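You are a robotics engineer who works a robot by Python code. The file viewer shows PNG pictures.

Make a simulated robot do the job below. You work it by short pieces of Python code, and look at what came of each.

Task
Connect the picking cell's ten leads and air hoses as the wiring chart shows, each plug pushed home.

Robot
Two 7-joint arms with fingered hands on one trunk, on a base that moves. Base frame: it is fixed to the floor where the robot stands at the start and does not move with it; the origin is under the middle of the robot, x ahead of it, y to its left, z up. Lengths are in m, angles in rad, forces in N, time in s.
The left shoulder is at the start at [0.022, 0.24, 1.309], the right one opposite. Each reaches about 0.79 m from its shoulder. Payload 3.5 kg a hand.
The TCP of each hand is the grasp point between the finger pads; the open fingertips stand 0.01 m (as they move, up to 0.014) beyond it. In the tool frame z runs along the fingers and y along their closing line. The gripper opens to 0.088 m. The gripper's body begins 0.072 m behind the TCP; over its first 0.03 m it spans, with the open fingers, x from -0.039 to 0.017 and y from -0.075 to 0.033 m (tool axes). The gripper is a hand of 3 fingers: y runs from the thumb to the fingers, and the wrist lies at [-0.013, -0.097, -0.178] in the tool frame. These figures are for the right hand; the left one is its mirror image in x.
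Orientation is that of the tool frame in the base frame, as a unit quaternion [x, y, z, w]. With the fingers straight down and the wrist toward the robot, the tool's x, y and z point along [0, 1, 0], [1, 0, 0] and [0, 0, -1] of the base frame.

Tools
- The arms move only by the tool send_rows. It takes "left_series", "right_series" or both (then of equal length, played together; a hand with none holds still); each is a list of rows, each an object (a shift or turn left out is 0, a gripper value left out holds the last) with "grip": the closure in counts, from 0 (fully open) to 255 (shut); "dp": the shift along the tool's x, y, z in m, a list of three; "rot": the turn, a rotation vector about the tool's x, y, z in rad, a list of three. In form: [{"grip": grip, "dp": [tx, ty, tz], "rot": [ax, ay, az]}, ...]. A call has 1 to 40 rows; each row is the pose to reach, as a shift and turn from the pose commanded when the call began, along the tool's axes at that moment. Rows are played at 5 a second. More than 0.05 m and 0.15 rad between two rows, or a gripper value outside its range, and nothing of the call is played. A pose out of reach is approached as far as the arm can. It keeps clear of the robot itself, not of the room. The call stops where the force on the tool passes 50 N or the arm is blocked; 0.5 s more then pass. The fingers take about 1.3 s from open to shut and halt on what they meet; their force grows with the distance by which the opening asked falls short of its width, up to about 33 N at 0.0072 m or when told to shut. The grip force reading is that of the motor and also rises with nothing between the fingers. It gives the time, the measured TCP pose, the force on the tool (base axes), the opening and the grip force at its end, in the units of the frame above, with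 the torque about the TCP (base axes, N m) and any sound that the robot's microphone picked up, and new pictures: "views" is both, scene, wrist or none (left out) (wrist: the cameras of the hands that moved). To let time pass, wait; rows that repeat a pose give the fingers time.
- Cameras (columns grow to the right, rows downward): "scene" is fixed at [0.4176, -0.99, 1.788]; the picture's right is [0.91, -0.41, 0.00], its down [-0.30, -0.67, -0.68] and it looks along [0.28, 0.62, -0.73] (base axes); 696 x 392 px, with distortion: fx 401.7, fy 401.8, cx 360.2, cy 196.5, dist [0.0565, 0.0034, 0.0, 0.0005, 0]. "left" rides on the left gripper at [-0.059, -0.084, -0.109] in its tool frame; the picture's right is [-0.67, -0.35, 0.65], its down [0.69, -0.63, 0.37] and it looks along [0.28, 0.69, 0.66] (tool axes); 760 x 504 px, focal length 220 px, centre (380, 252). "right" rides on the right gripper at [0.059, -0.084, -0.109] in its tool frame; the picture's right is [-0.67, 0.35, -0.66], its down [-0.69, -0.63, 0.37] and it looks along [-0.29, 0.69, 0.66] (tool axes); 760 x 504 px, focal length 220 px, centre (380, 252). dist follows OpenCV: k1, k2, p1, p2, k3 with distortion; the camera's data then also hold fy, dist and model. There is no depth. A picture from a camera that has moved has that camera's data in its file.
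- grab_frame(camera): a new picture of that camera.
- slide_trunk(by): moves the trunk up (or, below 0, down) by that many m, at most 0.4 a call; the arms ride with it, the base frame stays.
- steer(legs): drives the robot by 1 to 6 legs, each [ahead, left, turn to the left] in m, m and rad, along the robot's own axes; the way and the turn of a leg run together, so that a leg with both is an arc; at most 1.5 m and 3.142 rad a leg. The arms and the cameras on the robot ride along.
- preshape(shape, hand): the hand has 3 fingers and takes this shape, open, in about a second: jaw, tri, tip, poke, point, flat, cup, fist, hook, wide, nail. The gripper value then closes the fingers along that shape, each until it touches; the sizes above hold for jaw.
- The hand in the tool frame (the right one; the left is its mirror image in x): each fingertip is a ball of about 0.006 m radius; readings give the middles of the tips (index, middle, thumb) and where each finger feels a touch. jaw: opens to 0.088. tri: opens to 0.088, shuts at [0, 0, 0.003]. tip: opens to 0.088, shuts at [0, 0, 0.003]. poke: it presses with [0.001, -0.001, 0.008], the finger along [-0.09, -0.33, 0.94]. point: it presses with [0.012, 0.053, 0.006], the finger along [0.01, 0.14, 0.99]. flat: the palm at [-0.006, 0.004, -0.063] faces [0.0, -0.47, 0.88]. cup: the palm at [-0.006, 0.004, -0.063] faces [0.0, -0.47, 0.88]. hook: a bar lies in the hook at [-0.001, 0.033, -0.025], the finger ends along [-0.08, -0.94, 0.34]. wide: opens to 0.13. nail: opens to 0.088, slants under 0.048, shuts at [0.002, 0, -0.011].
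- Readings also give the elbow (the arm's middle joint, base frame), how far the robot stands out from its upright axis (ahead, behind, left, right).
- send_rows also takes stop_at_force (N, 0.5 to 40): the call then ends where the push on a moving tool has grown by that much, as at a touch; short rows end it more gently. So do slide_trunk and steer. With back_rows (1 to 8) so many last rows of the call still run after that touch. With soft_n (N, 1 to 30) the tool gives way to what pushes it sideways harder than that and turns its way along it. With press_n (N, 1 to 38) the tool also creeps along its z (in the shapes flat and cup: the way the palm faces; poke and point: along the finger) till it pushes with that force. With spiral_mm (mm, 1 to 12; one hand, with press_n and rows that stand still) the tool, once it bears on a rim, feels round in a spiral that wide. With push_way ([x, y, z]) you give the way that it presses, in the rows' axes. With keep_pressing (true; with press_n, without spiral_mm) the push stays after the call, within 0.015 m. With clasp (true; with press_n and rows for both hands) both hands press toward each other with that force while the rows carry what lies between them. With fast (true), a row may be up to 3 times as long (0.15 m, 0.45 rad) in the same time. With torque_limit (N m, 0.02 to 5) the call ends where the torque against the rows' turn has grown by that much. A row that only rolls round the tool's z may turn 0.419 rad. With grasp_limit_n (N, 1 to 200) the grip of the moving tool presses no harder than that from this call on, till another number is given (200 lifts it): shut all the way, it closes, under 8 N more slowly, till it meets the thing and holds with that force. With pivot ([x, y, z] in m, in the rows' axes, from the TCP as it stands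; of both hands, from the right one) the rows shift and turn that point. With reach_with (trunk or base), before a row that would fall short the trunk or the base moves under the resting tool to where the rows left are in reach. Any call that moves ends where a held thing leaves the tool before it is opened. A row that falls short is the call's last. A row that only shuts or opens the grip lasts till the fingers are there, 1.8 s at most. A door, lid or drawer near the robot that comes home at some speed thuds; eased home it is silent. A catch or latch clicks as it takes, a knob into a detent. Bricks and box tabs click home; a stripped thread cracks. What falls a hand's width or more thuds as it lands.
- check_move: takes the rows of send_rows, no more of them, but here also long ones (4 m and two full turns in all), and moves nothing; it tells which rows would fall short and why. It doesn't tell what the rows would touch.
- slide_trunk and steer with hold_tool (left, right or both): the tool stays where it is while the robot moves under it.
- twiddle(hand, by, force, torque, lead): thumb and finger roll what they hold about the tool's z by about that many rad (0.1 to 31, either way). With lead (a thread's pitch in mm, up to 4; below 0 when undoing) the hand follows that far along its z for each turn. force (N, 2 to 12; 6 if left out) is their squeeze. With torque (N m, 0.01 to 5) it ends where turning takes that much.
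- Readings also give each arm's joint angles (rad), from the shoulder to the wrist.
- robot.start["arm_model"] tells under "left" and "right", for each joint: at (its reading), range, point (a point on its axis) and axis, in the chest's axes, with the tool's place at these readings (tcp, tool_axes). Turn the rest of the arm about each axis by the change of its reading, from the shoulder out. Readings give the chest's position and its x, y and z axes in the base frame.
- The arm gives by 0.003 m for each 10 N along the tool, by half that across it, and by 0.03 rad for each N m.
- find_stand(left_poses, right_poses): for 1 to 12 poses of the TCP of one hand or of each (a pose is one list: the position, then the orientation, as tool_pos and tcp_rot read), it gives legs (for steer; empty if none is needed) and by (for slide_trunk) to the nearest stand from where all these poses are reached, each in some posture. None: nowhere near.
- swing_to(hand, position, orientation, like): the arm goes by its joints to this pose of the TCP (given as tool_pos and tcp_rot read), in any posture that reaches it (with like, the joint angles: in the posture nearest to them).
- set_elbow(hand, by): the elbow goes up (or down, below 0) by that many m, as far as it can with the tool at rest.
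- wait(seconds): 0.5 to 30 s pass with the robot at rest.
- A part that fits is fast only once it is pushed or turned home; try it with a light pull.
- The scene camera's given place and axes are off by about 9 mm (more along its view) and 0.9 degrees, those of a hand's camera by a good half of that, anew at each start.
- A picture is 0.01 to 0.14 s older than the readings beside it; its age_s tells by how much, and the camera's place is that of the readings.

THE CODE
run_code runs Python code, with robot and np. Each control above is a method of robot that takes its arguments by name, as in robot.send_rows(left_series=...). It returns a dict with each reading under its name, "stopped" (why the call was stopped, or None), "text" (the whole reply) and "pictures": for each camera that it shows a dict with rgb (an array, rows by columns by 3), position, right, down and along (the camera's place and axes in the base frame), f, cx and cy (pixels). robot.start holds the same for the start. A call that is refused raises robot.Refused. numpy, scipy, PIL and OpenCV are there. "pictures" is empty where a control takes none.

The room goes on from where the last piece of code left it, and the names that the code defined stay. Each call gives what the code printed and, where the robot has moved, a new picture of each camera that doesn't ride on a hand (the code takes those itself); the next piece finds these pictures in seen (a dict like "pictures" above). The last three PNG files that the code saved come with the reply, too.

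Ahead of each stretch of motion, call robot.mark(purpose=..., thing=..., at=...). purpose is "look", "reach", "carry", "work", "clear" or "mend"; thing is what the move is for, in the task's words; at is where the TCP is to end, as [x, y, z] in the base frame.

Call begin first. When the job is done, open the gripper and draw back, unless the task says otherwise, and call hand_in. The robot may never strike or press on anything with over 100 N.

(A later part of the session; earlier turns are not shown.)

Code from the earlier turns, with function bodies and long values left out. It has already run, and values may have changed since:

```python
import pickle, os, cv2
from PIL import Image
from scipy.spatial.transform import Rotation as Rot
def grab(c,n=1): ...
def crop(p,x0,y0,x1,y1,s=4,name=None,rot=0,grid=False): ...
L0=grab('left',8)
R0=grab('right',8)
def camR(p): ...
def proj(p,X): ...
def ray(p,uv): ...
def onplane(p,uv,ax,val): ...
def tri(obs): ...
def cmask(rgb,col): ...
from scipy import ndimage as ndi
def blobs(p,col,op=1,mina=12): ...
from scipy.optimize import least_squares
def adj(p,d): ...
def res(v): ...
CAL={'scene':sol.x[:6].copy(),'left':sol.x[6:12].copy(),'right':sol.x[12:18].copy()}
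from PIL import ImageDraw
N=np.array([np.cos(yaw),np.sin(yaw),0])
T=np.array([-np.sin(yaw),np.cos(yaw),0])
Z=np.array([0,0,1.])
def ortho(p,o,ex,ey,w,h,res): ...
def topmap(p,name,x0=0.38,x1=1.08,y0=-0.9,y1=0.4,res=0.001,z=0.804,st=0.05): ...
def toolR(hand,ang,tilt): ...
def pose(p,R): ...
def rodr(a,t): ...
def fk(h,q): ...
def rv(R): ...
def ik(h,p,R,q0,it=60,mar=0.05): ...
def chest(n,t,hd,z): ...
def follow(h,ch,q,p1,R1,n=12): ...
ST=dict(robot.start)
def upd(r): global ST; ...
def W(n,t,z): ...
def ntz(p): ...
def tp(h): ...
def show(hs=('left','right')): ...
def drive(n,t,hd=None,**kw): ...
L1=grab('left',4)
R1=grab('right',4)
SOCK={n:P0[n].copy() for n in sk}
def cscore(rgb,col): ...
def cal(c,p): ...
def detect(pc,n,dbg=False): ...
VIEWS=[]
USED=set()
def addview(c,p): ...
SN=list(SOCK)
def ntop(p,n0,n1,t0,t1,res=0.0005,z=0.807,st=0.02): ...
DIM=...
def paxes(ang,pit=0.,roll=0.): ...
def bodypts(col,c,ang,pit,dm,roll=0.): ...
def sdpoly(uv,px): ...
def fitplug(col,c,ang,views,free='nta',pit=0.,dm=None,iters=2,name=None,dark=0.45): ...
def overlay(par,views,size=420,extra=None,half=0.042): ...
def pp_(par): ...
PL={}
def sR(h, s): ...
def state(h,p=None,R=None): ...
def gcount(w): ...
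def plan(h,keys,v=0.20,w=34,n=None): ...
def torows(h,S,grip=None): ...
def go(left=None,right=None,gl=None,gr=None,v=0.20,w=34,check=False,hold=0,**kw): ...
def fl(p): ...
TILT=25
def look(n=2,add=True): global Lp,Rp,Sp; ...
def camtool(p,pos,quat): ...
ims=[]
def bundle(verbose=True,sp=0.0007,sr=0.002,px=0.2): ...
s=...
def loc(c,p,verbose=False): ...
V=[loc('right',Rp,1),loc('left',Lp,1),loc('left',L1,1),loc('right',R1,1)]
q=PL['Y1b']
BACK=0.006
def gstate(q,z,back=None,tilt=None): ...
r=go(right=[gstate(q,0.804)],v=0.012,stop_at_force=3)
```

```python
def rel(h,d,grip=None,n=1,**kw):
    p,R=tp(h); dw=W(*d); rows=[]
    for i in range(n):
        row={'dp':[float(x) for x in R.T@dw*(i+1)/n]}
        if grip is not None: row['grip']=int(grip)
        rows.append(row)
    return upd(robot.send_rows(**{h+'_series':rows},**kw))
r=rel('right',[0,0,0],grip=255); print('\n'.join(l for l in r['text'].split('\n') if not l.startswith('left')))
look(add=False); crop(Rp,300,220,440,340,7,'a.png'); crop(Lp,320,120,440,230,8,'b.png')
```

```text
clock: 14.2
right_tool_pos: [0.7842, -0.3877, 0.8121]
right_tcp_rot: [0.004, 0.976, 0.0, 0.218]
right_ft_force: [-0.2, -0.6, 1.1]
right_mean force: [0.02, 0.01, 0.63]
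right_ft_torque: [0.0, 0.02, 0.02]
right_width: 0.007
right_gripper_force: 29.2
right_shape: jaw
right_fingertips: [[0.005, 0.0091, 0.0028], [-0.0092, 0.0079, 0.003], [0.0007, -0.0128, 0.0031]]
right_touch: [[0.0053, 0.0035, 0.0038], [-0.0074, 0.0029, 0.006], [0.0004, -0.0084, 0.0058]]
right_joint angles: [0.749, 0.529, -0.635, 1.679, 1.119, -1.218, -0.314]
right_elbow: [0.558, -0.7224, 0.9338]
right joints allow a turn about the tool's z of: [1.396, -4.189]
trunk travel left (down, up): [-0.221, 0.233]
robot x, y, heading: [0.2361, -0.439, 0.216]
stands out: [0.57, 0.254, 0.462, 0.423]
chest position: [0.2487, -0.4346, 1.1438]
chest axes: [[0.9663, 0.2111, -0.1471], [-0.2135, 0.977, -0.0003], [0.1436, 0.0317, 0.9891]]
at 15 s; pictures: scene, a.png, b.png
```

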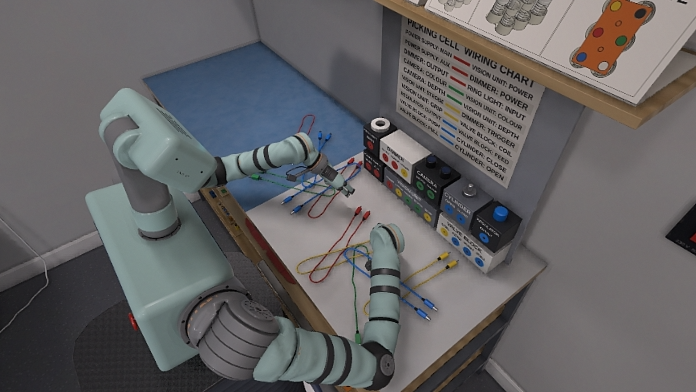

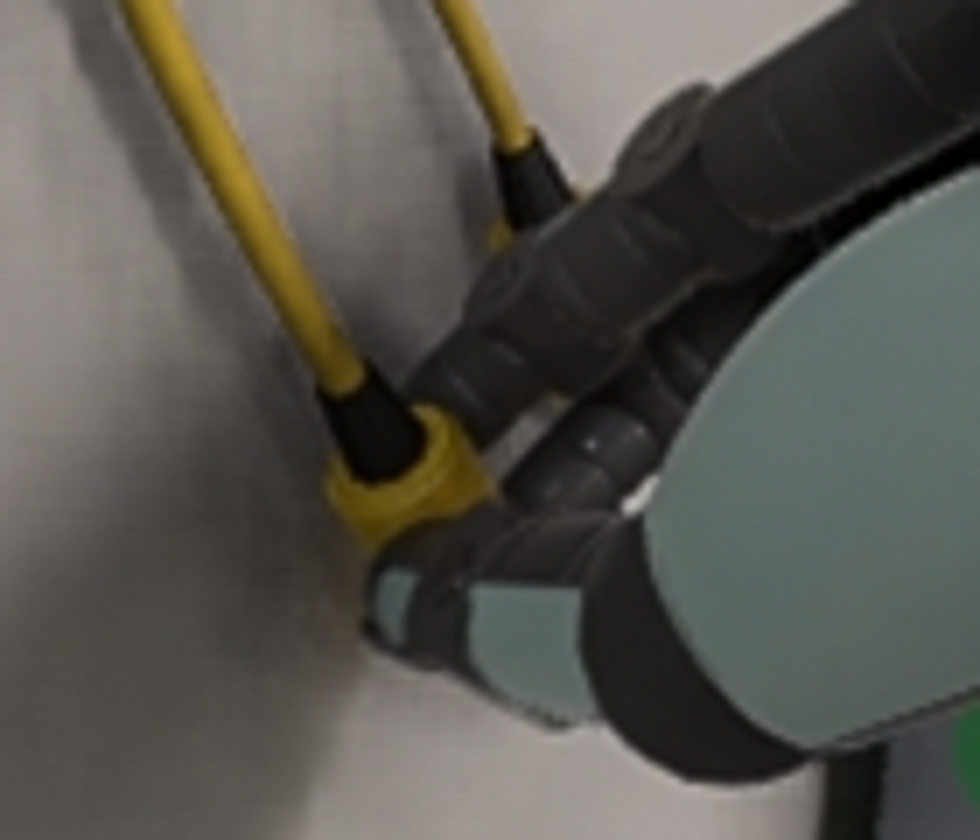

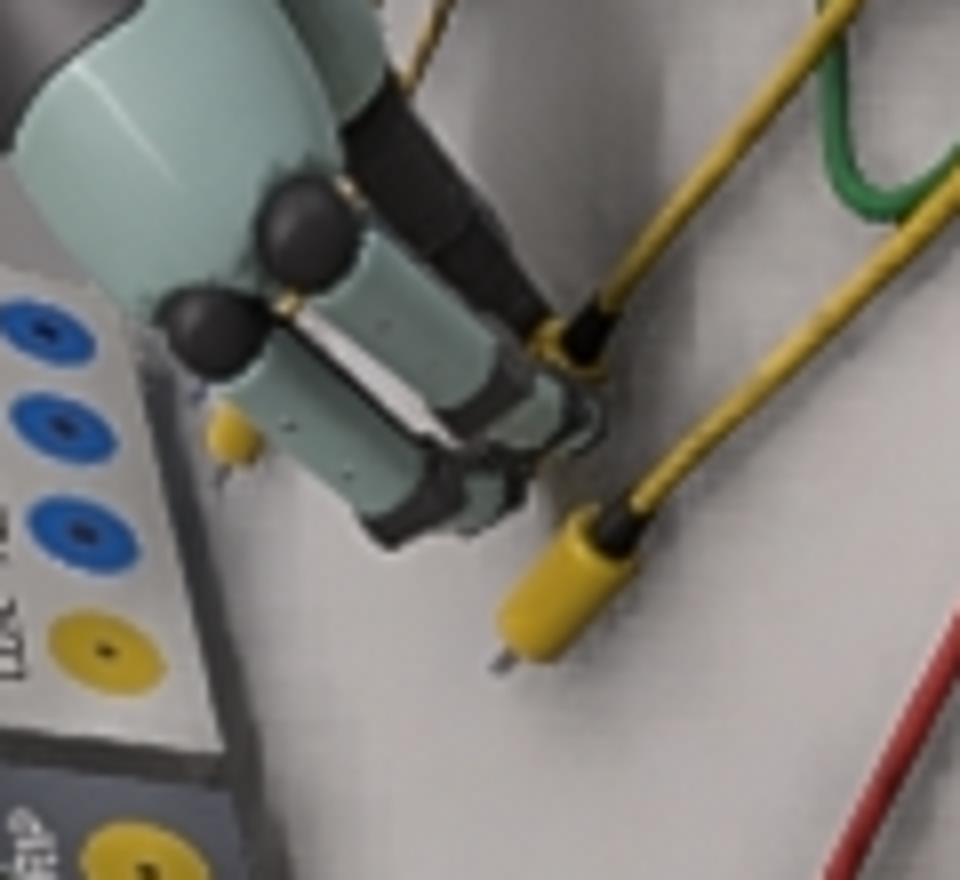

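```python
for c in DIM: DIM[c].update(bl=0.009,b0=0.004,b1=0.0027)
AN=np.linspace(0,2*np.pi,24,endpoint=False)
def cone(c0,c1,r0,r1,l,u):
    rg=np.outer(np.cos(AN),l)+np.outer(np.sin(AN),u); return np.vstack([c0+r0*rg,c1+r1*rg])
def parts(pp):
    c=W(pp['n'],pp['t'],pp['z']);d,l,u=paxes(pp['a'],pp['p'],pp.get('o',0)); col=pp['col']
    body=bodypts(col,c,pp['a'],pp['p'],pp,pp.get('o',0)); b=c-d*pp['L']/2; f=c+d*pp['L']/2
    boot=cone(b,b-d*pp['bl'],pp['b0'],pp['b1'],l,u)
    if col=='g': pin=np.array([f+d*k*pp['pin']+a*0.006*l+bb*0.0023*u for k in(0,1) for a in(1,-1) for bb in(1,-1)])
    else: pin=cone(f,f+d*pp['pin'],pp['pr'],pp['pr'],l,u)
    return body,boot,pin,c,d
def mkplug(col,c,a,p=0.,o=0.):
    q=dict(DIM[col]);q.setdefault('h',0);q.update(col=col,c=np.array(c),n=c@N,t=c@T,z=c[2],a=a,p=p,o=o);return q
sg=lambda sd:1/(1+np.exp(np.clip(sd/0.42,-30,30)))
def fit2(q,views,free=('n','t','a'),prior=None,iters=2,pad0=0.004):
    par=dict(q);col=q['col'];prior=prior or {}
    scl=dict(n=.001,t=.001,z=.001,a=.05,p=.05,L=.001,r=.0005,h=.0005,o=.05,bl=.001,b0=.0005,b1=.0005)
    for it in range(iters):
        data=[];body,boot,pin,c,d=parts(par)
        for pc in views:
            dep=(c-pc['position'])@pc['along']
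            if dep<0.04: continue
            ub,uo=proj(pc,body),proj(pc,boot);uv=np.vstack([ub,uo]);H,Wd=pc['rgb'].shape[:2]
            mpp=dep/pc['f']; pad=max(2.2,(pad0 if it==0 else 0.002)/mpp)
            x0,y0=np.maximum(0,np.floor(uv.min(0)-pad)).astype(int);x1,y1=np.minimum([Wd-1,H-1],np.ceil(uv.max(0)+pad)).astype(int)
            if x1-x0<4 or y1-y0<4: continue
            yy,xx=np.mgrid[y0:y1+1,x0:x1+1];px=np.c_[xx.ravel(),yy.ravel()].astype(float); R3=pc['rgb'][y0:y1+1,x0:x1+1];rgb=R3.reshape(-1,3)
            sb,so=sdpoly(ub,px),sdpoly(uo,px); sc=cscore(rgb,col); v=rgb.max(1).astype(float); sat=sc/(v+12)
            if (sb<0).sum()<6: continue
            thr={'r':0.33,'y':0.45,'g':0.22,'b':0.5}[col]; core=(sat>thr)&(sb<1)
            if core.sum()<5: continue
            # local brightness of the body, so that shading does not shift the edge
            cm=core.reshape(yy.shape).astype(float); hi=(ndi.gaussian_filter(cm*sc.reshape(yy.shape),2.0)+1e-4*np.median(sc[core]))/(ndi.gaussian_filter(cm,2.0)+1e-4); hi=hi.ravel()
            lo=min(np.median(sc[sb>pad*0.6]),0.5*np.median(sc[core])); m=np.clip((sc-lo)/(hi-lo+1e-6),0,1); vin=np.median(v[core])
            fr=rgb.astype(float); pale=(fr[:,1]-fr[:,0]>5)&(fr[:,2]-fr[:,0]>2)&(sat<thr*0.6)&(fr[:,1]>=fr[:,2]-3)
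            unk=(((v<max(0.55*vin,58))&(sat<thr*0.6))|pale)&(so>1.0)
            unk=ndi.binary_dilation(unk.reshape(yy.shape)).ravel()
            cab=proj(pc,c-np.outer(np.linspace(par['L']/2+par['bl'],par['L']/2+0.03,14),d))
            nocab=np.min(np.linalg.norm(px[:,None]-cab[None],axis=2),1)>0.003/mpp
            w1=(~unk)&nocab&(sb<pad); behind=(c-pc['position'])@d>0
            inb=(so<-0.5)&nocab; w2=np.zeros(len(px),bool);dk=np.zeros(len(px))
            if inb.sum()>=8 and behind:
                vb=np.percentile(v[inb],35); V2=v.reshape(yy.shape); vmax=ndi.maximum_filter(V2,3).ravel()
                if vb<50:
                    dk=np.clip((np.maximum(vmax,vb+25)-v)/(np.maximum(vmax,vb+25)-vb),0,1); w2=(so<1.8)&(so>-1.8)&nocab&(vmax>vb+25)
            k=w1|w2
            data.append((pc,px[k],m[k],w1[k]*1.,dk[k],w2[k]*1.,behind))
        if not data: par['rms']=9;par['nv']=0; return par
        p0=dict(par)
        def res(x):
            pp=dict(p0)
            for k_,xx in zip(free,x): pp[k_]=p0[k_]+xx*scl[k_]
            B,O,_,_,_=parts(pp);out=[]
            for pc,px,m,w1,dk,w2,behind in data:
                cb,co=sg(sdpoly(proj(pc,B),px)),sg(sdpoly(proj(pc,O),px))
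                out+=[w1*(cb*(1-co*behind)-m),w2*(co-dk)]
            out.append(np.array([0.3*(pp[k_]-q[k_])/prior.get(k_,20*scl[k_]) for k_ in free])); return np.concatenate(out)
        s=least_squares(res,np.zeros(len(free)),jac=lambda x:np.array([(res(x+e)-res(x-e))/0.2 for e in 0.1*np.eye(len(x))]).T,loss='soft_l1',f_scale=0.3,max_nfev=25)
        for k_,xx in zip(free,s.x): par[k_]=p0[k_]+xx*scl[k_]
    par['c']=W(par['n'],par['t'],par['z']); par['rms']=float(np.sqrt(np.mean(s.fun**2))); par['nv']=len(data); return par
def overlay(par,views,size=420,extra=(),half=0.036,gain=1.35):
    ims=[];body,boot,pin,c,d=parts(par)
    for pc in views:
        v=c-pc['position'];dist=np.linalg.norm(v);v/=dist;ex=np.cross(v,Z);ex/=np.linalg.norm(ex);ey=np.cross(v,ex);res=2*half/size
        o=c-half*ex-half*ey; a=ortho(pc,o,ex,ey,size,size,res); im=Image.fromarray((255*(a/255.)**(1/gain)).astype(np.uint8)); dr=ImageDraw.Draw(im)
        def pj(X):
            X=np.atleast_2d(X)-pc['position'];Y=pc['position']+X*(dist/(X@v))[:,None]-o; return np.c_[Y@ex,Y@ey]/res
        for P,cl in((body,(0,255,255)),(boot,(255,0,255)),(pin,(255,255,255))):
            uv=pj(P); h=uv[cv2.convexHull(uv.astype(np.float32),returnPoints=False).ravel()]; dr.line([tuple(x) for x in np.vstack([h,h[:1]])],fill=cl)
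        for X in extra:
            x,y=pj(X)[0]; dr.ellipse([x-2,y-2,x+2,y+2],fill=(0,255,0))
        ims.append(np.array(im))
    return Image.fromarray(np.hstack(ims))
Vr,Vl=loc('right',Rp,1),loc('left',Lp,1)
q=PL['Y1a'];qa=fit2(mkplug('y',q['c'],q['a']),[Vl,V[0],V[1],V[2],V[3]],free=('n','t','z','a','bl','b0','b1','L','r')); print(pp_(qa),qa['bl'],qa['b0'],qa['b1'])
q=PL['Y1b'];qb=fit2(mkplug('y',q['c'],q['a']),V,free=('n','t','z','a','bl','b0','b1','L','r')); print(pp_(qb),qb['bl'],qb['b0'],qb['b1'])
for c in DIM: DIM[c].update(bl=qb['bl'],b0=qb['b0'],b1=qb['b1'])
q0=mkplug('y',qb['c']-0.0027*T,qb['a'])
q1=fit2(q0,[Vr,Vl]); print(pp_(q1))
q2=fit2(q0,[Vr,Vl],free=('n','t','z','a','p')); print(pp_(q2))
Image.fromarray(np.vstack([overlay(qb,V[:2],size=560),overlay(q1,[Vr,Vl],size=560)])).save('a.png')
```

```text
right ['RL_IN', 'P_MAIN', 'V_DEP', 'V_GRIP', 'VB_COIL'] [ 0.1 -1.1 -0.9 -0.3  0.3  0.3] 1.15
left ['RL_IN', 'D_OUT', 'CY_OPEN', 'CY_CLOSE', 'P_MAIN', 'P_AUX', 'V_STR', 'V_GRIP', 'VB_COIL', 'VB_FEED', 'VB_PUSH', 'VB_PULL', 'REG'] [-0.6  0.1 -0.9 -0.5 -1.6  0.1] 0.33
n 0.6955 t -0.5177 z 0.8045 a -15.3 p 0.0 L 0.0261 r 0.0066 h 0.0000 rms 0.084 0.010544258503197594 0.00424293084807998 0.0026879229209281915
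n 0.6855 t -0.5502 z 0.8051 a -13.6 p 0.0 L 0.0256 r 0.0067 h 0.0000 rms 0.067 0.008566112385262298 0.004079778316483775 0.0030776223051884218
n 0.6831 t -0.5527 z 0.8051 a -11.1 p 0.0 L 0.0240 r 0.0065 h 0.0000 rms 0.198
n 0.6833 t -0.5538 z 0.8065 a -16.5 p 7.1 L 0.0240 r 0.0065 h 0.0000 rms 0.181
at 15 s; pictures: a.png
```

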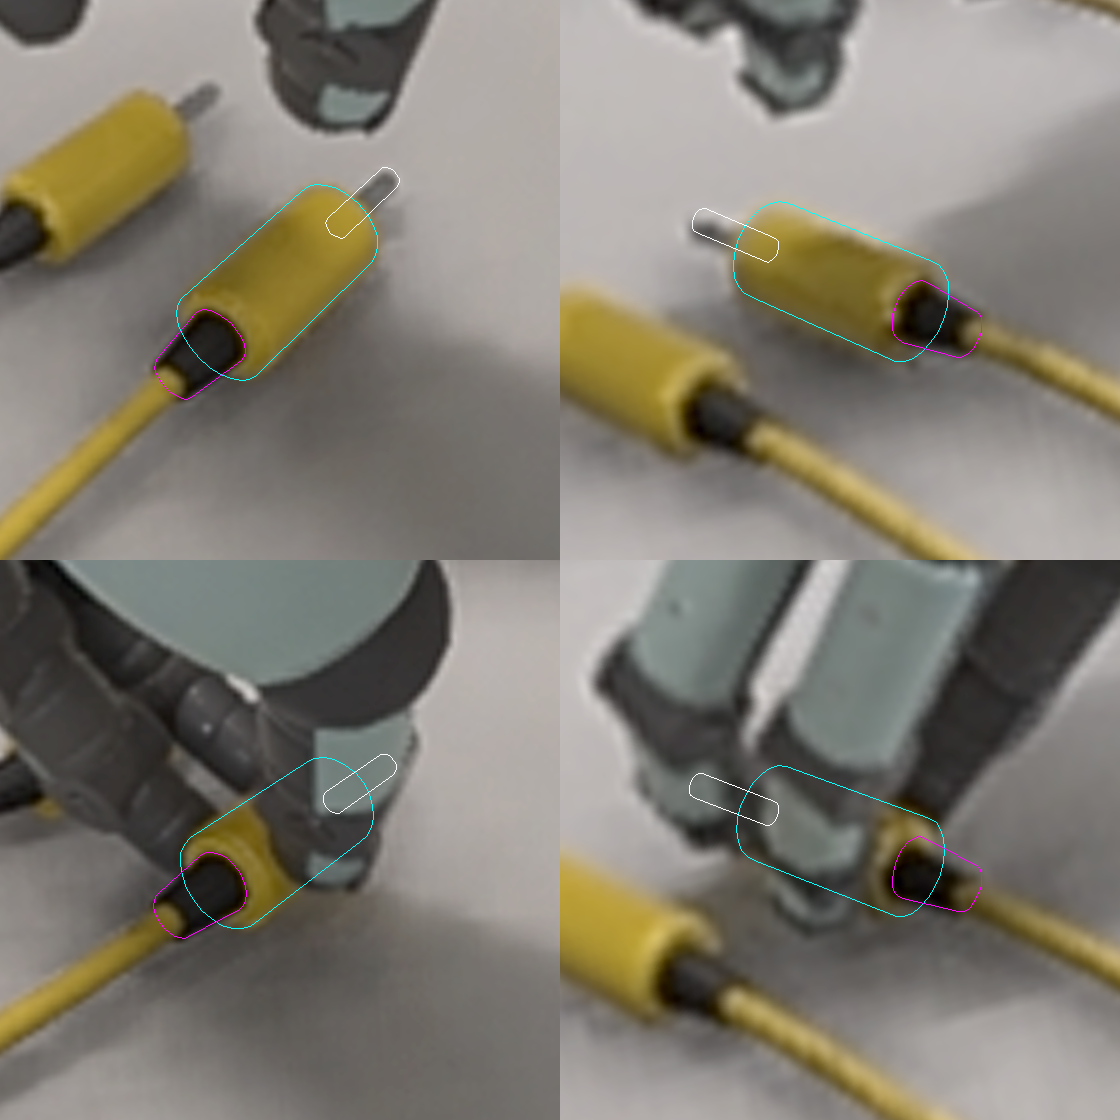

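```python
HM={'right':np.array([(360,270),(398,225),(440,202),(480,200),(530,219),(590,247),(620,217),(680,200),(760,187),(760,504),(607,504),(572,455),(553,400),(517,372),(487,322),(476,304),(450,319),(400,343),(370,341),(342,322),(345,295)],np.float32),
'left':np.array([(393,283),(352,242),(300,215),(240,232),(170,272),(105,307),(60,279),(0,262),(0,504),(133,504),(158,460),(223,402),(258,347),(266,338),(320,365),(360,368),(411,347),(413,322)],np.float32)}
_detect=detect
def detect(pc,n):
    h=pc.get('cam')
    if h in HM and (SOCK[n]-pc['position'])@pc['along']>0.03:
        rim=proj(pc,SOCK[n]+0.0155*(np.outer(np.cos(AN),T)+np.outer(np.sin(AN),Z)))
        if any(cv2.pointPolygonTest(HM[h],(float(u),float(v)),False)>=0 for u,v in rim): return None
    return _detect(pc,n)
def cal(c,p):
    q=adj(p,CAL[c]); q['cam']=c; return q
def loc(c,p,verbose=False):
    pc=cal(c,p);o={}
    if c!='scene':
        for n in SOCK:
            if n in USED: continue
            d=detect(pc,n)
            if d is not None and d[4]>=66: o[n]=d[0]
    while o:
        X=np.array([SOCK[n] for n in o]);U=np.array(list(o.values()))
        s=least_squares(lambda v:np.r_[((proj(adj(pc,v),X)-U)/0.2).ravel(),v/np.array([.0008]*3+[.002]*3)],np.zeros(6),x_scale=0.001,loss='soft_l1',f_scale=2)
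        e=np.linalg.norm(s.fun[:-6].reshape(-1,2),axis=1)
        if e.max()>2.2: del o[list(o)[e.argmax()]]; continue
        if verbose: print(c,len(o),(s.x*1000).round(1),np.sqrt(np.mean(s.fun[:-6]**2)).round(2))
        q=adj(pc,s.x); q['ns']=len(o); q['o']=o; return q
    pc['ns']=0; pc['o']={}; return pc
def addview(c,p):
    o=loc(c,p)['o']
    if o: VIEWS.append((c,{k:v for k,v in p.items() if k!='rgb'},o))
    return len(o)
del VIEWS[-2:]; addview('left',Lp); addview('right',Rp); s=bundle()
DIM['y']['L']=0.025; DIM['r']['L']=0.0245;DIM['b']['L']=0.026
for c in DIM: DIM[c].update(bl=0.0095,b0=0.0041,b1=0.0028)
Vr,Vl=loc('right',Rp,1),loc('left',Lp,1)
ZP=fitplug('y',qa['c'],qa['a'],[Vl,loc('left',L1),loc('right',R1)],free='ntza')['z']; print('ZP',ZP,SOCK['VB_COIL'][2]-ZP)
q0=mkplug('y',W(0.6845,-0.553,ZP),np.radians(-13)); q1=fit2(q0,[Vr],prior={'a':0.03}); print(pp_(q1))
HELD={}
def remember(h,q,pc):
    p,R=tp(h); d,l,u=paxes(q['a'],q['p'],q.get('o',0)); C=camR(pc)
    HELD[h]=dict(col=q['col'],ct=R.T@(q['c']-p),At=R.T@np.c_[d,l,u],cc=C@(q['c']-pc['position']),Ac=C@np.c_[d,l,u],img=pc['rgb'].copy())
def fromA(col,c,A):
    d=A[:,0]; a=np.arctan2(d@T,d@N); p=np.arcsin(d[2]); _,l,u=paxes(a,p); return mkplug(col,c,a,p,np.arctan2(A[:,1]@u,A[:,1]@l))
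def heldplug(h,pc):
    H=HELD[h];C=camR(pc); return fromA(H['col'],pc['position']+C.T@H['cc'],C.T@H['Ac'])
def tipof(q): return q['c']+paxes(q['a'],q['p'])[0]*(q['L']/2+q['pin'])
def prestate(h,sock,gap):
    H=HELD[h];D=DIM[H['col']]; R=np.c_[N,T,Z]@H['At'].T; c=SOCK[sock]-N*(gap+D['pin']+D['L']/2)
    return state(h,c-R@H['ct'],R)
remember('right',q1,Vr); print(HELD['right']['ct'].round(4)); s1=prestate('right','VB_COIL',0.006); s0=state('right'); print(s0.round(4),s1.round(4))
robot.mark(purpose='carry',thing='yellow lead plug to VALVE BLOCK: COIL',at=fl(W(*s1[:3])))
k1=s0.copy();k1[2]+=0.025;k1[0]+=0.004
k2=s1.copy();k2[0]-=0.025;k2[2]+=0.004
r=go(right=[k1,k2,s1],v=0.14); show(['right']); print(ST['right_fingertips'],ST.get('right_touch'))
look(); Vr,Vl=loc('right',Rp,1),loc('left',Lp,1); qh=heldplug('right',Vr); print(pp_(qh),ntz(tipof(qh)-SOCK['VB_COIL']).round(4))
overlay(qh,[Vr,Vl],size=640,extra=[SOCK['VB_COIL']],half=0.045).save('a.png'); Image.fromarray(Rp['rgb']).save('b.png')
```

```text
rms 0.26 panel [0.8216 0.0027 0.8355 0.9352] V_GRIP t -0.5608
[[ 0.0032 -0.0061  0.0081  0.0034 -0.0024  0.0045]
 [ 0.0021  0.0025  0.0004  0.0018  0.007   0.0029]]
right 4 [ 0.1 -0.4 -0.4  0.3  0.4 -0.1] 0.44
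left 11 [-0.4  0.1 -0.6 -0.3 -1.1 -0. ] 0.24
ZP 0.8051052682151236 0.030357649065475667
n 0.6839 t -0.5530 z 0.8051 a -10.7 p 0.0 L 0.0250 r 0.0065 h 0.0000 rms 0.106
[-0.0003 -0.0034  0.0079]
[  0.6812  -0.5489   0.8121 -13.0019   0.0999  25.1815] [ 0.7863 -0.628   0.8425 -2.2876  0.0999 25.1815]
right ntz [ 0.6814 -0.5492  0.8115] F [-0.4  0.1 -0.1] w 0.0006 gf 33.1 elb [ 0.39 -0.83  0.94] q [ 0.75  0.53 -0.64  1.68  1.12 -1.22 -0.32]
base [ 0.135 -0.48 ] 12.4 chest z 1.1438 t 15.4 stopped stopped in row 2 (right hand): the held thing left the tool; the commanded pose is now the measured one
[[0.0045, -0.0047, -0.0013], [-0.008, 0.0014, 0.0013], [0.0, 0.0071, -0.004]] [[0.0053, 0.0035, 0.0038], [-0.0074, 0.0029, 0.006], [0.0004, -0.0084, 0.0058]]
sockets seen 11 4
right 4 [-0.7  0.4  0.7 -1.5 -1.8  0.9] 0.39
left 11 [-0.4  0.1 -0.6 -0.2 -1.1 -0. ] 0.24
Traceback (most recent call last):
  File "code20", line 55, in <module>
    look(); Vr,Vl=loc('right',Rp,1),loc('left',Lp,1); qh=heldplug('right',Vr); print(pp_(qh),ntz(tipof(qh)-SOCK['VB_COIL']).round(4))
                                                                                     ~~~^^^^
  File "code11", line 64, in pp_
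    def pp_(par): return f"n {par['n']:.4f} t {par['t']:.4f} z {par['z']:.4f} a {np.degrees(par['a']):.1f} p {np.degrees(par['p']):.1f} L {par['L']:.4f} r {par['r']:.4f} h {par['h']:.4f} rms {par['rms']:.3f}"
                                                                                                                                                                                                ~~~^^^^^^^
KeyError: 'rms'
at 15 s; pictures: scene
```

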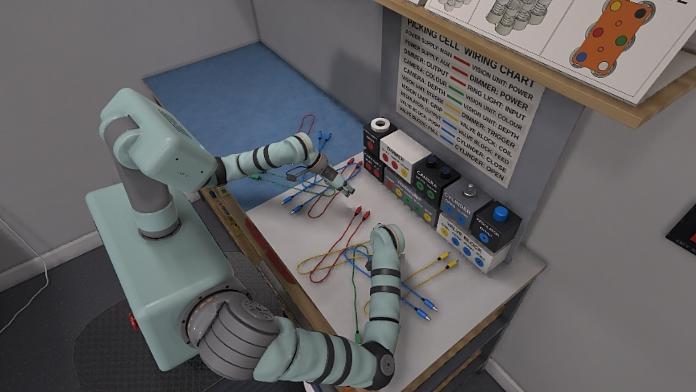

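```python
def pp_(par): return f"n {par['n']:.4f} t {par['t']:.4f} z {par['z']:.4f} a {np.degrees(par['a']):.1f} p {np.degrees(par['p']):.1f} o {np.degrees(par.get('o',0)):.1f} rms {par.get('rms',0):.3f} nv {par.get('nv','')}"
def upd(r):
    for h in('left','right'): ST.pop(h+'_touch',None); ST.pop(h+'_mean force',None)
    for k,v in r.items():
        if k!='pictures': ST[k]=v
    return r
def brief(r,h): print('\n'.join(l for l in r['text'].split('\n') if not l.startswith(('left' if h=='right' else 'right','chest','stands','trunk','robot x',h+' joints',h+'_joint',h+'_elbow',h+'_shape',h+'_tcp_rot'))))
brief(r,'right')
crop(Rp,270,190,470,370,6,'a.png'); crop(Lp,300,90,460,240,7,'b.png')
```

```text
clock: 15.4
right_tool_pos: [0.7845, -0.3879, 0.8115]
right_ft_force: [-0.4, 0.0, -0.1]
right_ft_torque: [-0.01, 0.0, -0.03]
right_width: 0.0006
right_gripper_force: 33.1
right_fingertips: [[0.0045, -0.0047, -0.0013], [-0.008, 0.0014, 0.0013], [0.0, 0.0071, -0.004]]
stopped in row 2 (right hand): the held thing left the tool; the commanded pose is now the measured one
at 15 s; pictures: a.png, b.png
```

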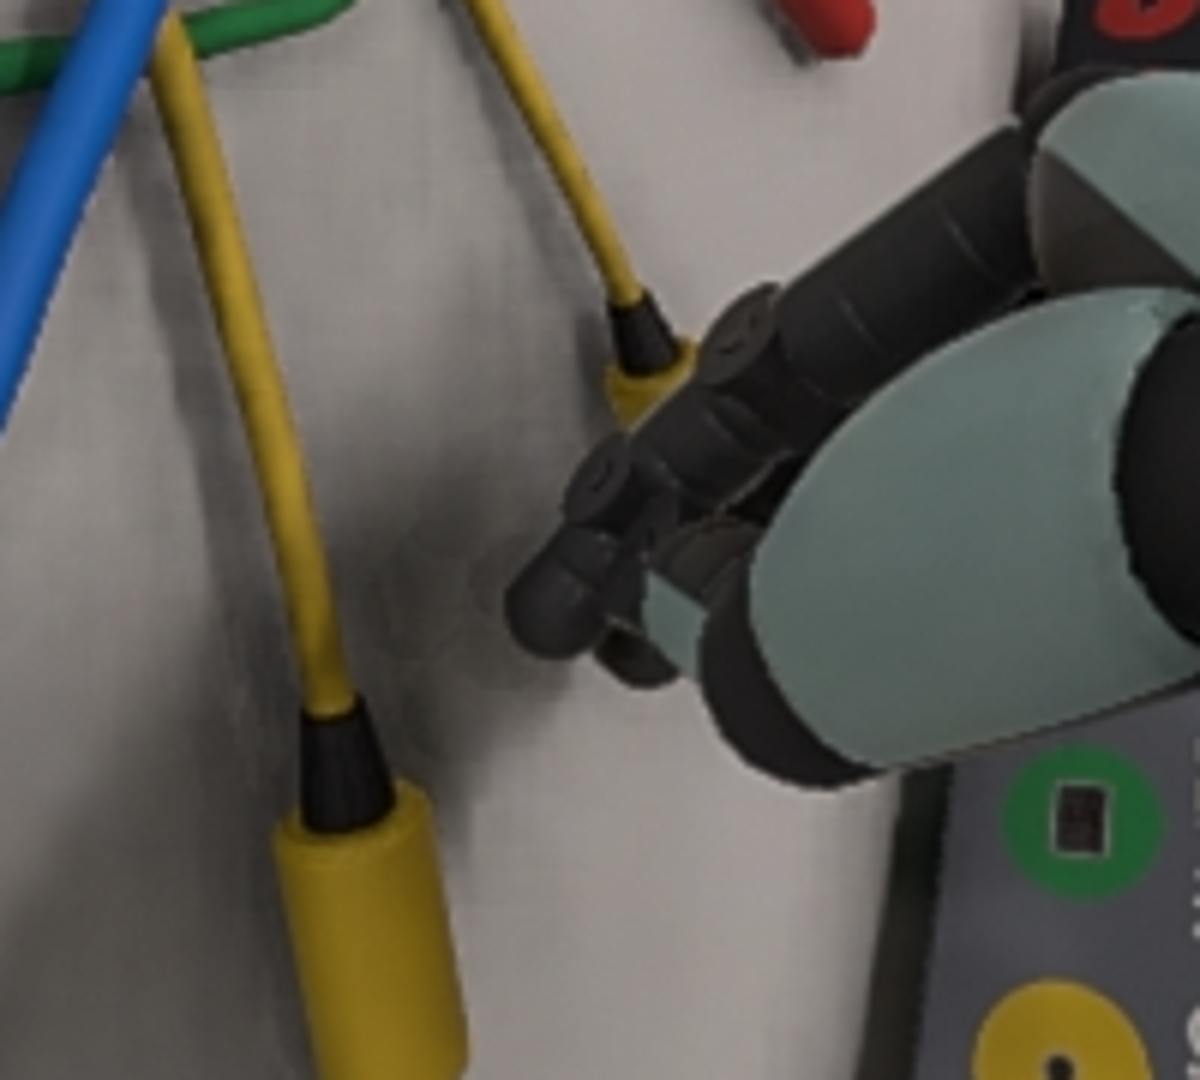

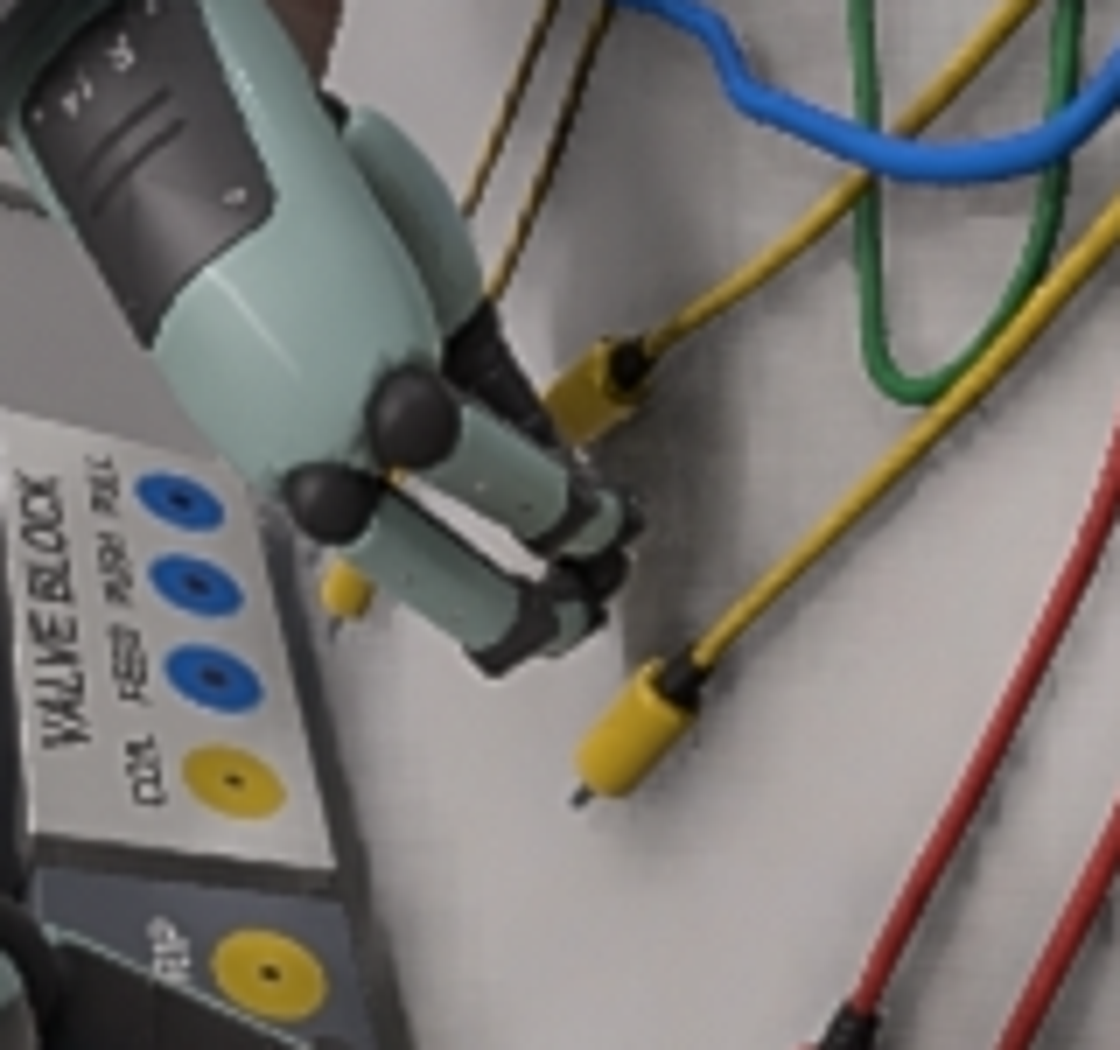

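```python
c=onplane(Vr,(270+370/6,190+950/6),2,ZP)[0]; print(ntz(c))
q=fitplug('y',c,np.radians(-25),[Vr],free='nta',iters=3); q=fit2(mkplug('y',q['c'],q['a']),[Vr]); print(pp_(q)); PL['Y1b']=q
TILT=32
robot.mark(purpose='mend',thing='yellow lead plug',at=fl(q['c']))
s0=state('right'); k1=s0.copy();k1[2]+=0.025
r=go(right=[k1,gstate(q,0.85,back=0.016)],v=0.12); 
r=upd(robot.preshape(shape='tip',hand='right')); brief(r,'right')
look(); Image.fromarray(Rp['rgb']).save('a.png'); crop(Lp,220,40,460,240,5,'b.png')
```

```text
[ 0.67136565 -0.59126841  0.80510527]
n 0.6709 t -0.5905 z 0.8051 a -41.3 p 0.0 o 0.0 rms 0.073 nv 1
clock: 18.2
right_tool_pos: [0.7691, -0.4219, 0.8509]
right_ft_force: [-0.1, -0.1, -0.3]
right_ft_torque: [0.03, -0.01, 0.02]
right_width: 0.0796
right_gripper_force: 0.1
right_fingertips: [[0.0004, 0.0469, 0.0025], [-0.008, -0.0028, -0.0384], [-0.0027, -0.0433, 0.0032]]
sockets seen 11 13
at 18 s; pictures: scene, a.png, b.png
```

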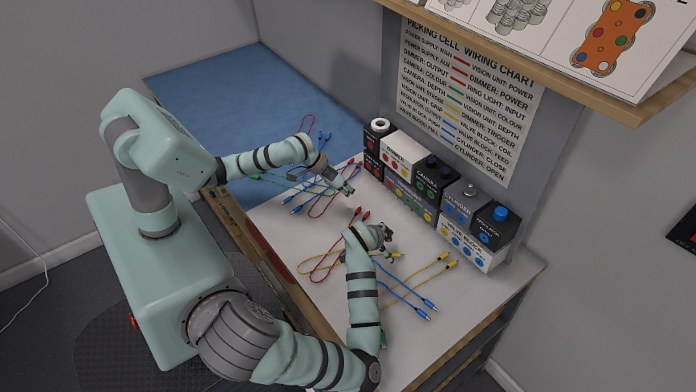

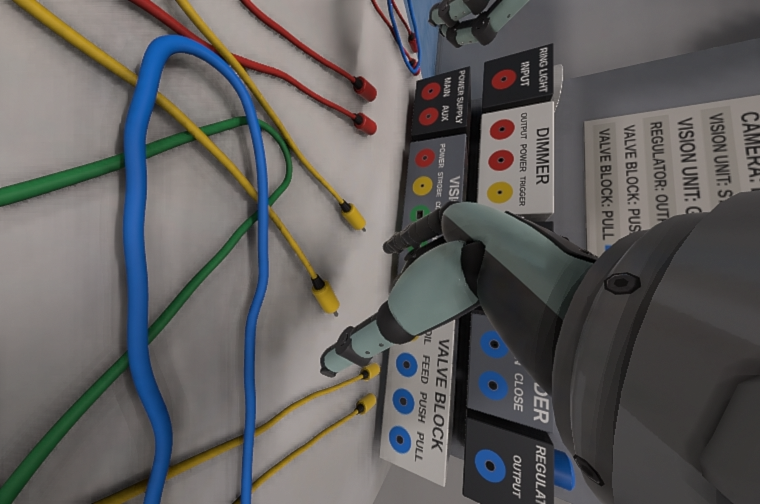

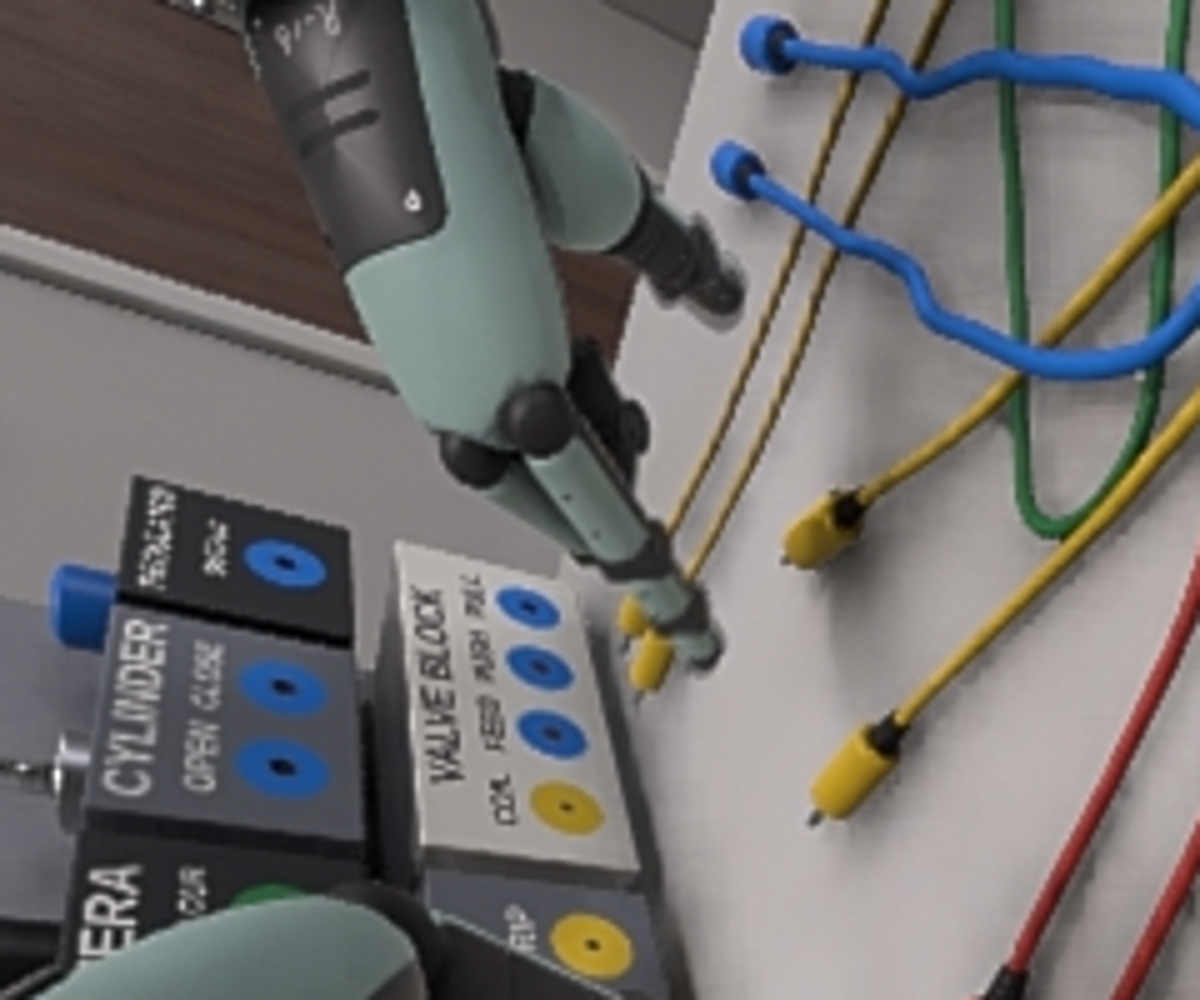

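```python
s=bundle()
Vr,Vl=loc('right',Rp,1),loc('left',Lp,1)
q=fit2(mkplug('y',q['c'],q['a']),[Vr,Vl],free=('n','t','z','a')); print(pp_(q)); ZP=q['z']
BACK=0.0045
robot.mark(purpose='reach',thing='yellow lead plug',at=fl(q['c']))
r=go(right=[gstate(q,0.822)],v=0.05,gr=gcount(0.024),hold=1); brief(r,'right')
r=go(right=[gstate(q,0.803)],v=0.015,stop_at_force=3); brief(r,'right'); print(state('right').round(4))
look(add=False); crop(Rp,300,220,440,340,7,'a.png'); crop(Lp,320,100,440,210,8,'b.png')
```

```text
rms 0.26 panel [0.8213 0.0033 0.835  0.9347] V_GRIP t -0.5605
[[ 0.0037 -0.0058  0.0081  0.0034 -0.0034  0.005 ]
 [ 0.0014  0.0029  0.0013  0.0024  0.0066  0.0033]]
right 13 [-0.4  0.4  0.5  0.4 -0.5  0.7] 0.27
left 11 [-0.2  0.  -0.3 -0.1 -0.5  0.1] 0.22
n 0.6709 t -0.5899 z 0.8046 a -40.7 p 0.0 o 0.0 rms 0.084 nv 2
clock: 20.1
right_tool_pos: [0.7782, -0.4296, 0.8215]
right_ft_force: [0.3, 0.4, 0.5]
right_ft_torque: [0.01, -0.02, 0.01]
right_width: 0.0235
right_gripper_force: 0.2
right_fingertips: [[-0.0002, 0.0171, 0.0035], [-0.0074, -0.0022, -0.0398], [0.0006, -0.0188, 0.002]]
clock: 22.1
right_tool_pos: [0.7791, -0.4271, 0.8115]
right_ft_force: [-0.8, 0.0, -0.2]
right_ft_torque: [0.01, 0.02, 0.02]
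right_width: 0.0246
right_gripper_force: 0.0
right_fingertips: [[-0.0004, 0.0179, 0.0028], [-0.0074, -0.0022, -0.0398], [-0.0001, -0.0186, 0.001]]
stopped in row 8 (right hand): the force on the tool changed by as much as was asked; the commanded pose now lies on the row's line, as far along as the tool got
[  0.6676  -0.5862   0.8115 -40.6116   0.0534  32.2992]
at 22 s; pictures: scene, a.png, b.png
```

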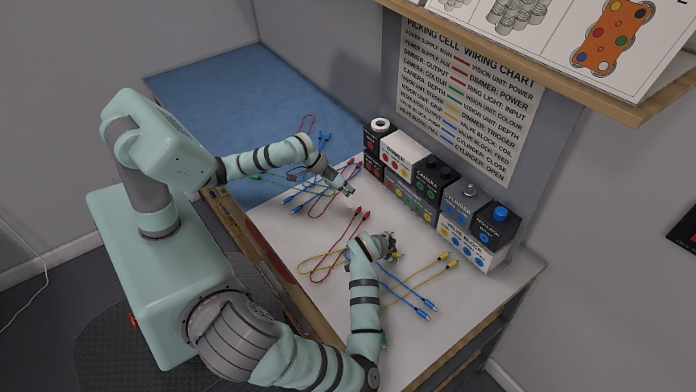

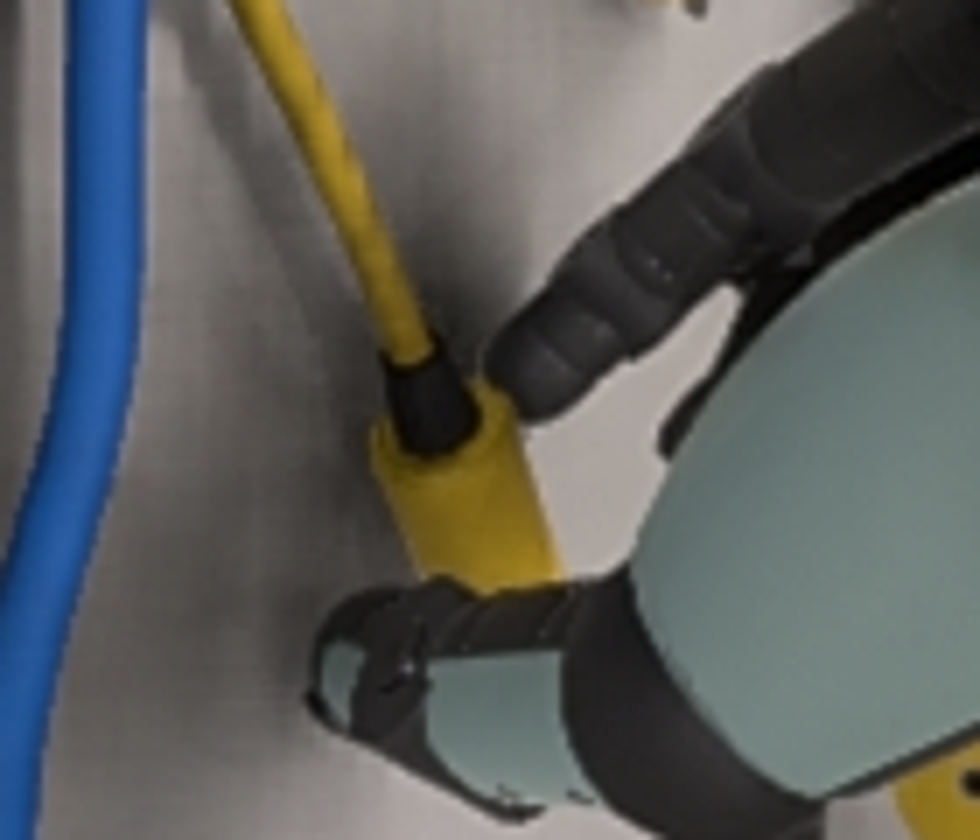

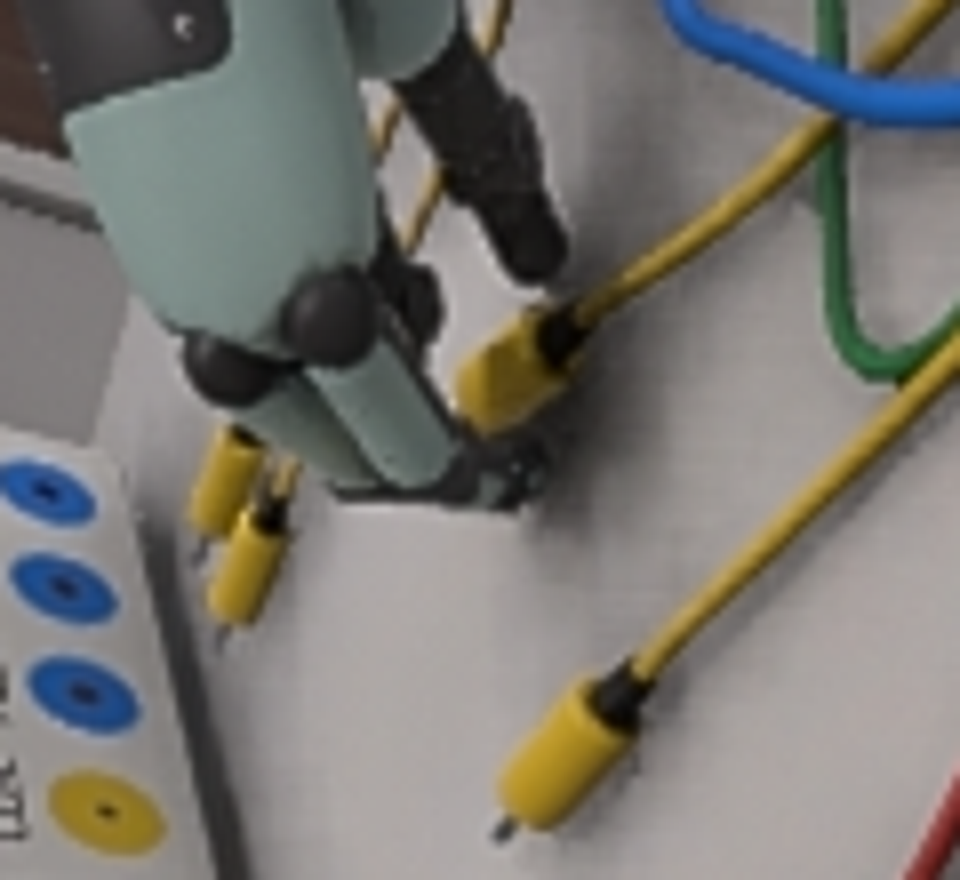

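```python
def way(h,v): return [float(x) for x in tp(h)[1].T@np.array(v,float)]
r=upd(robot.send_rows(right_series=[{}]*4,press_n=3,push_way=way('right',-Z))); brief(r,'right'); print(state('right').round(4))
r=upd(robot.send_rows(right_series=[{'grip':255}],grasp_limit_n=10)); brief(r,'right'); print(state('right').round(4))
look(add=False); crop(Rp,300,220,440,340,7,'a.png'); crop(Lp,320,100,440,210,8,'b.png')
```

```text
clock: 23.0
right_tool_pos: [0.7781, -0.427, 0.8093]
right_ft_force: [0.5, -0.5, 3.3]
right_mean force: [-0.09, 0.02, 2.37]
right_ft_torque: [-0.03, 0.01, 0.03]
right_width: 0.0247
right_gripper_force: 0.0
right_fingertips: [[-0.0004, 0.0179, 0.0028], [-0.0074, -0.0022, -0.0398], [-0.0005, -0.019, 0.0023]]
right_touch: [[0.0019, 0.0203, 0.01], -, [0.0022, -0.0224, 0.0096]]
[  0.6667  -0.5859   0.8093 -40.6843   0.103   31.9136]
clock: 23.7
right_tool_pos: [0.7781, -0.4265, 0.8098]
right_ft_force: [2.0, 1.6, 5.0]
right_mean force: [-0.05, -0.11, 3.47]
right_ft_torque: [0.03, -0.04, 0.01]
right_width: 0.0115
right_gripper_force: 0.1
right_fingertips: [[-0.0004, 0.0141, 0.0038], [-0.0074, -0.0022, -0.0398], [0.0001, -0.0112, 0.0033]]
right_touch: [[0.0029, 0.0157, 0.0112], -, [0.0019, -0.014, 0.0104]]
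[  0.6668  -0.5854   0.8098 -40.6538   0.2099  31.8869]
at 24 s; pictures: scene, a.png, b.png
```

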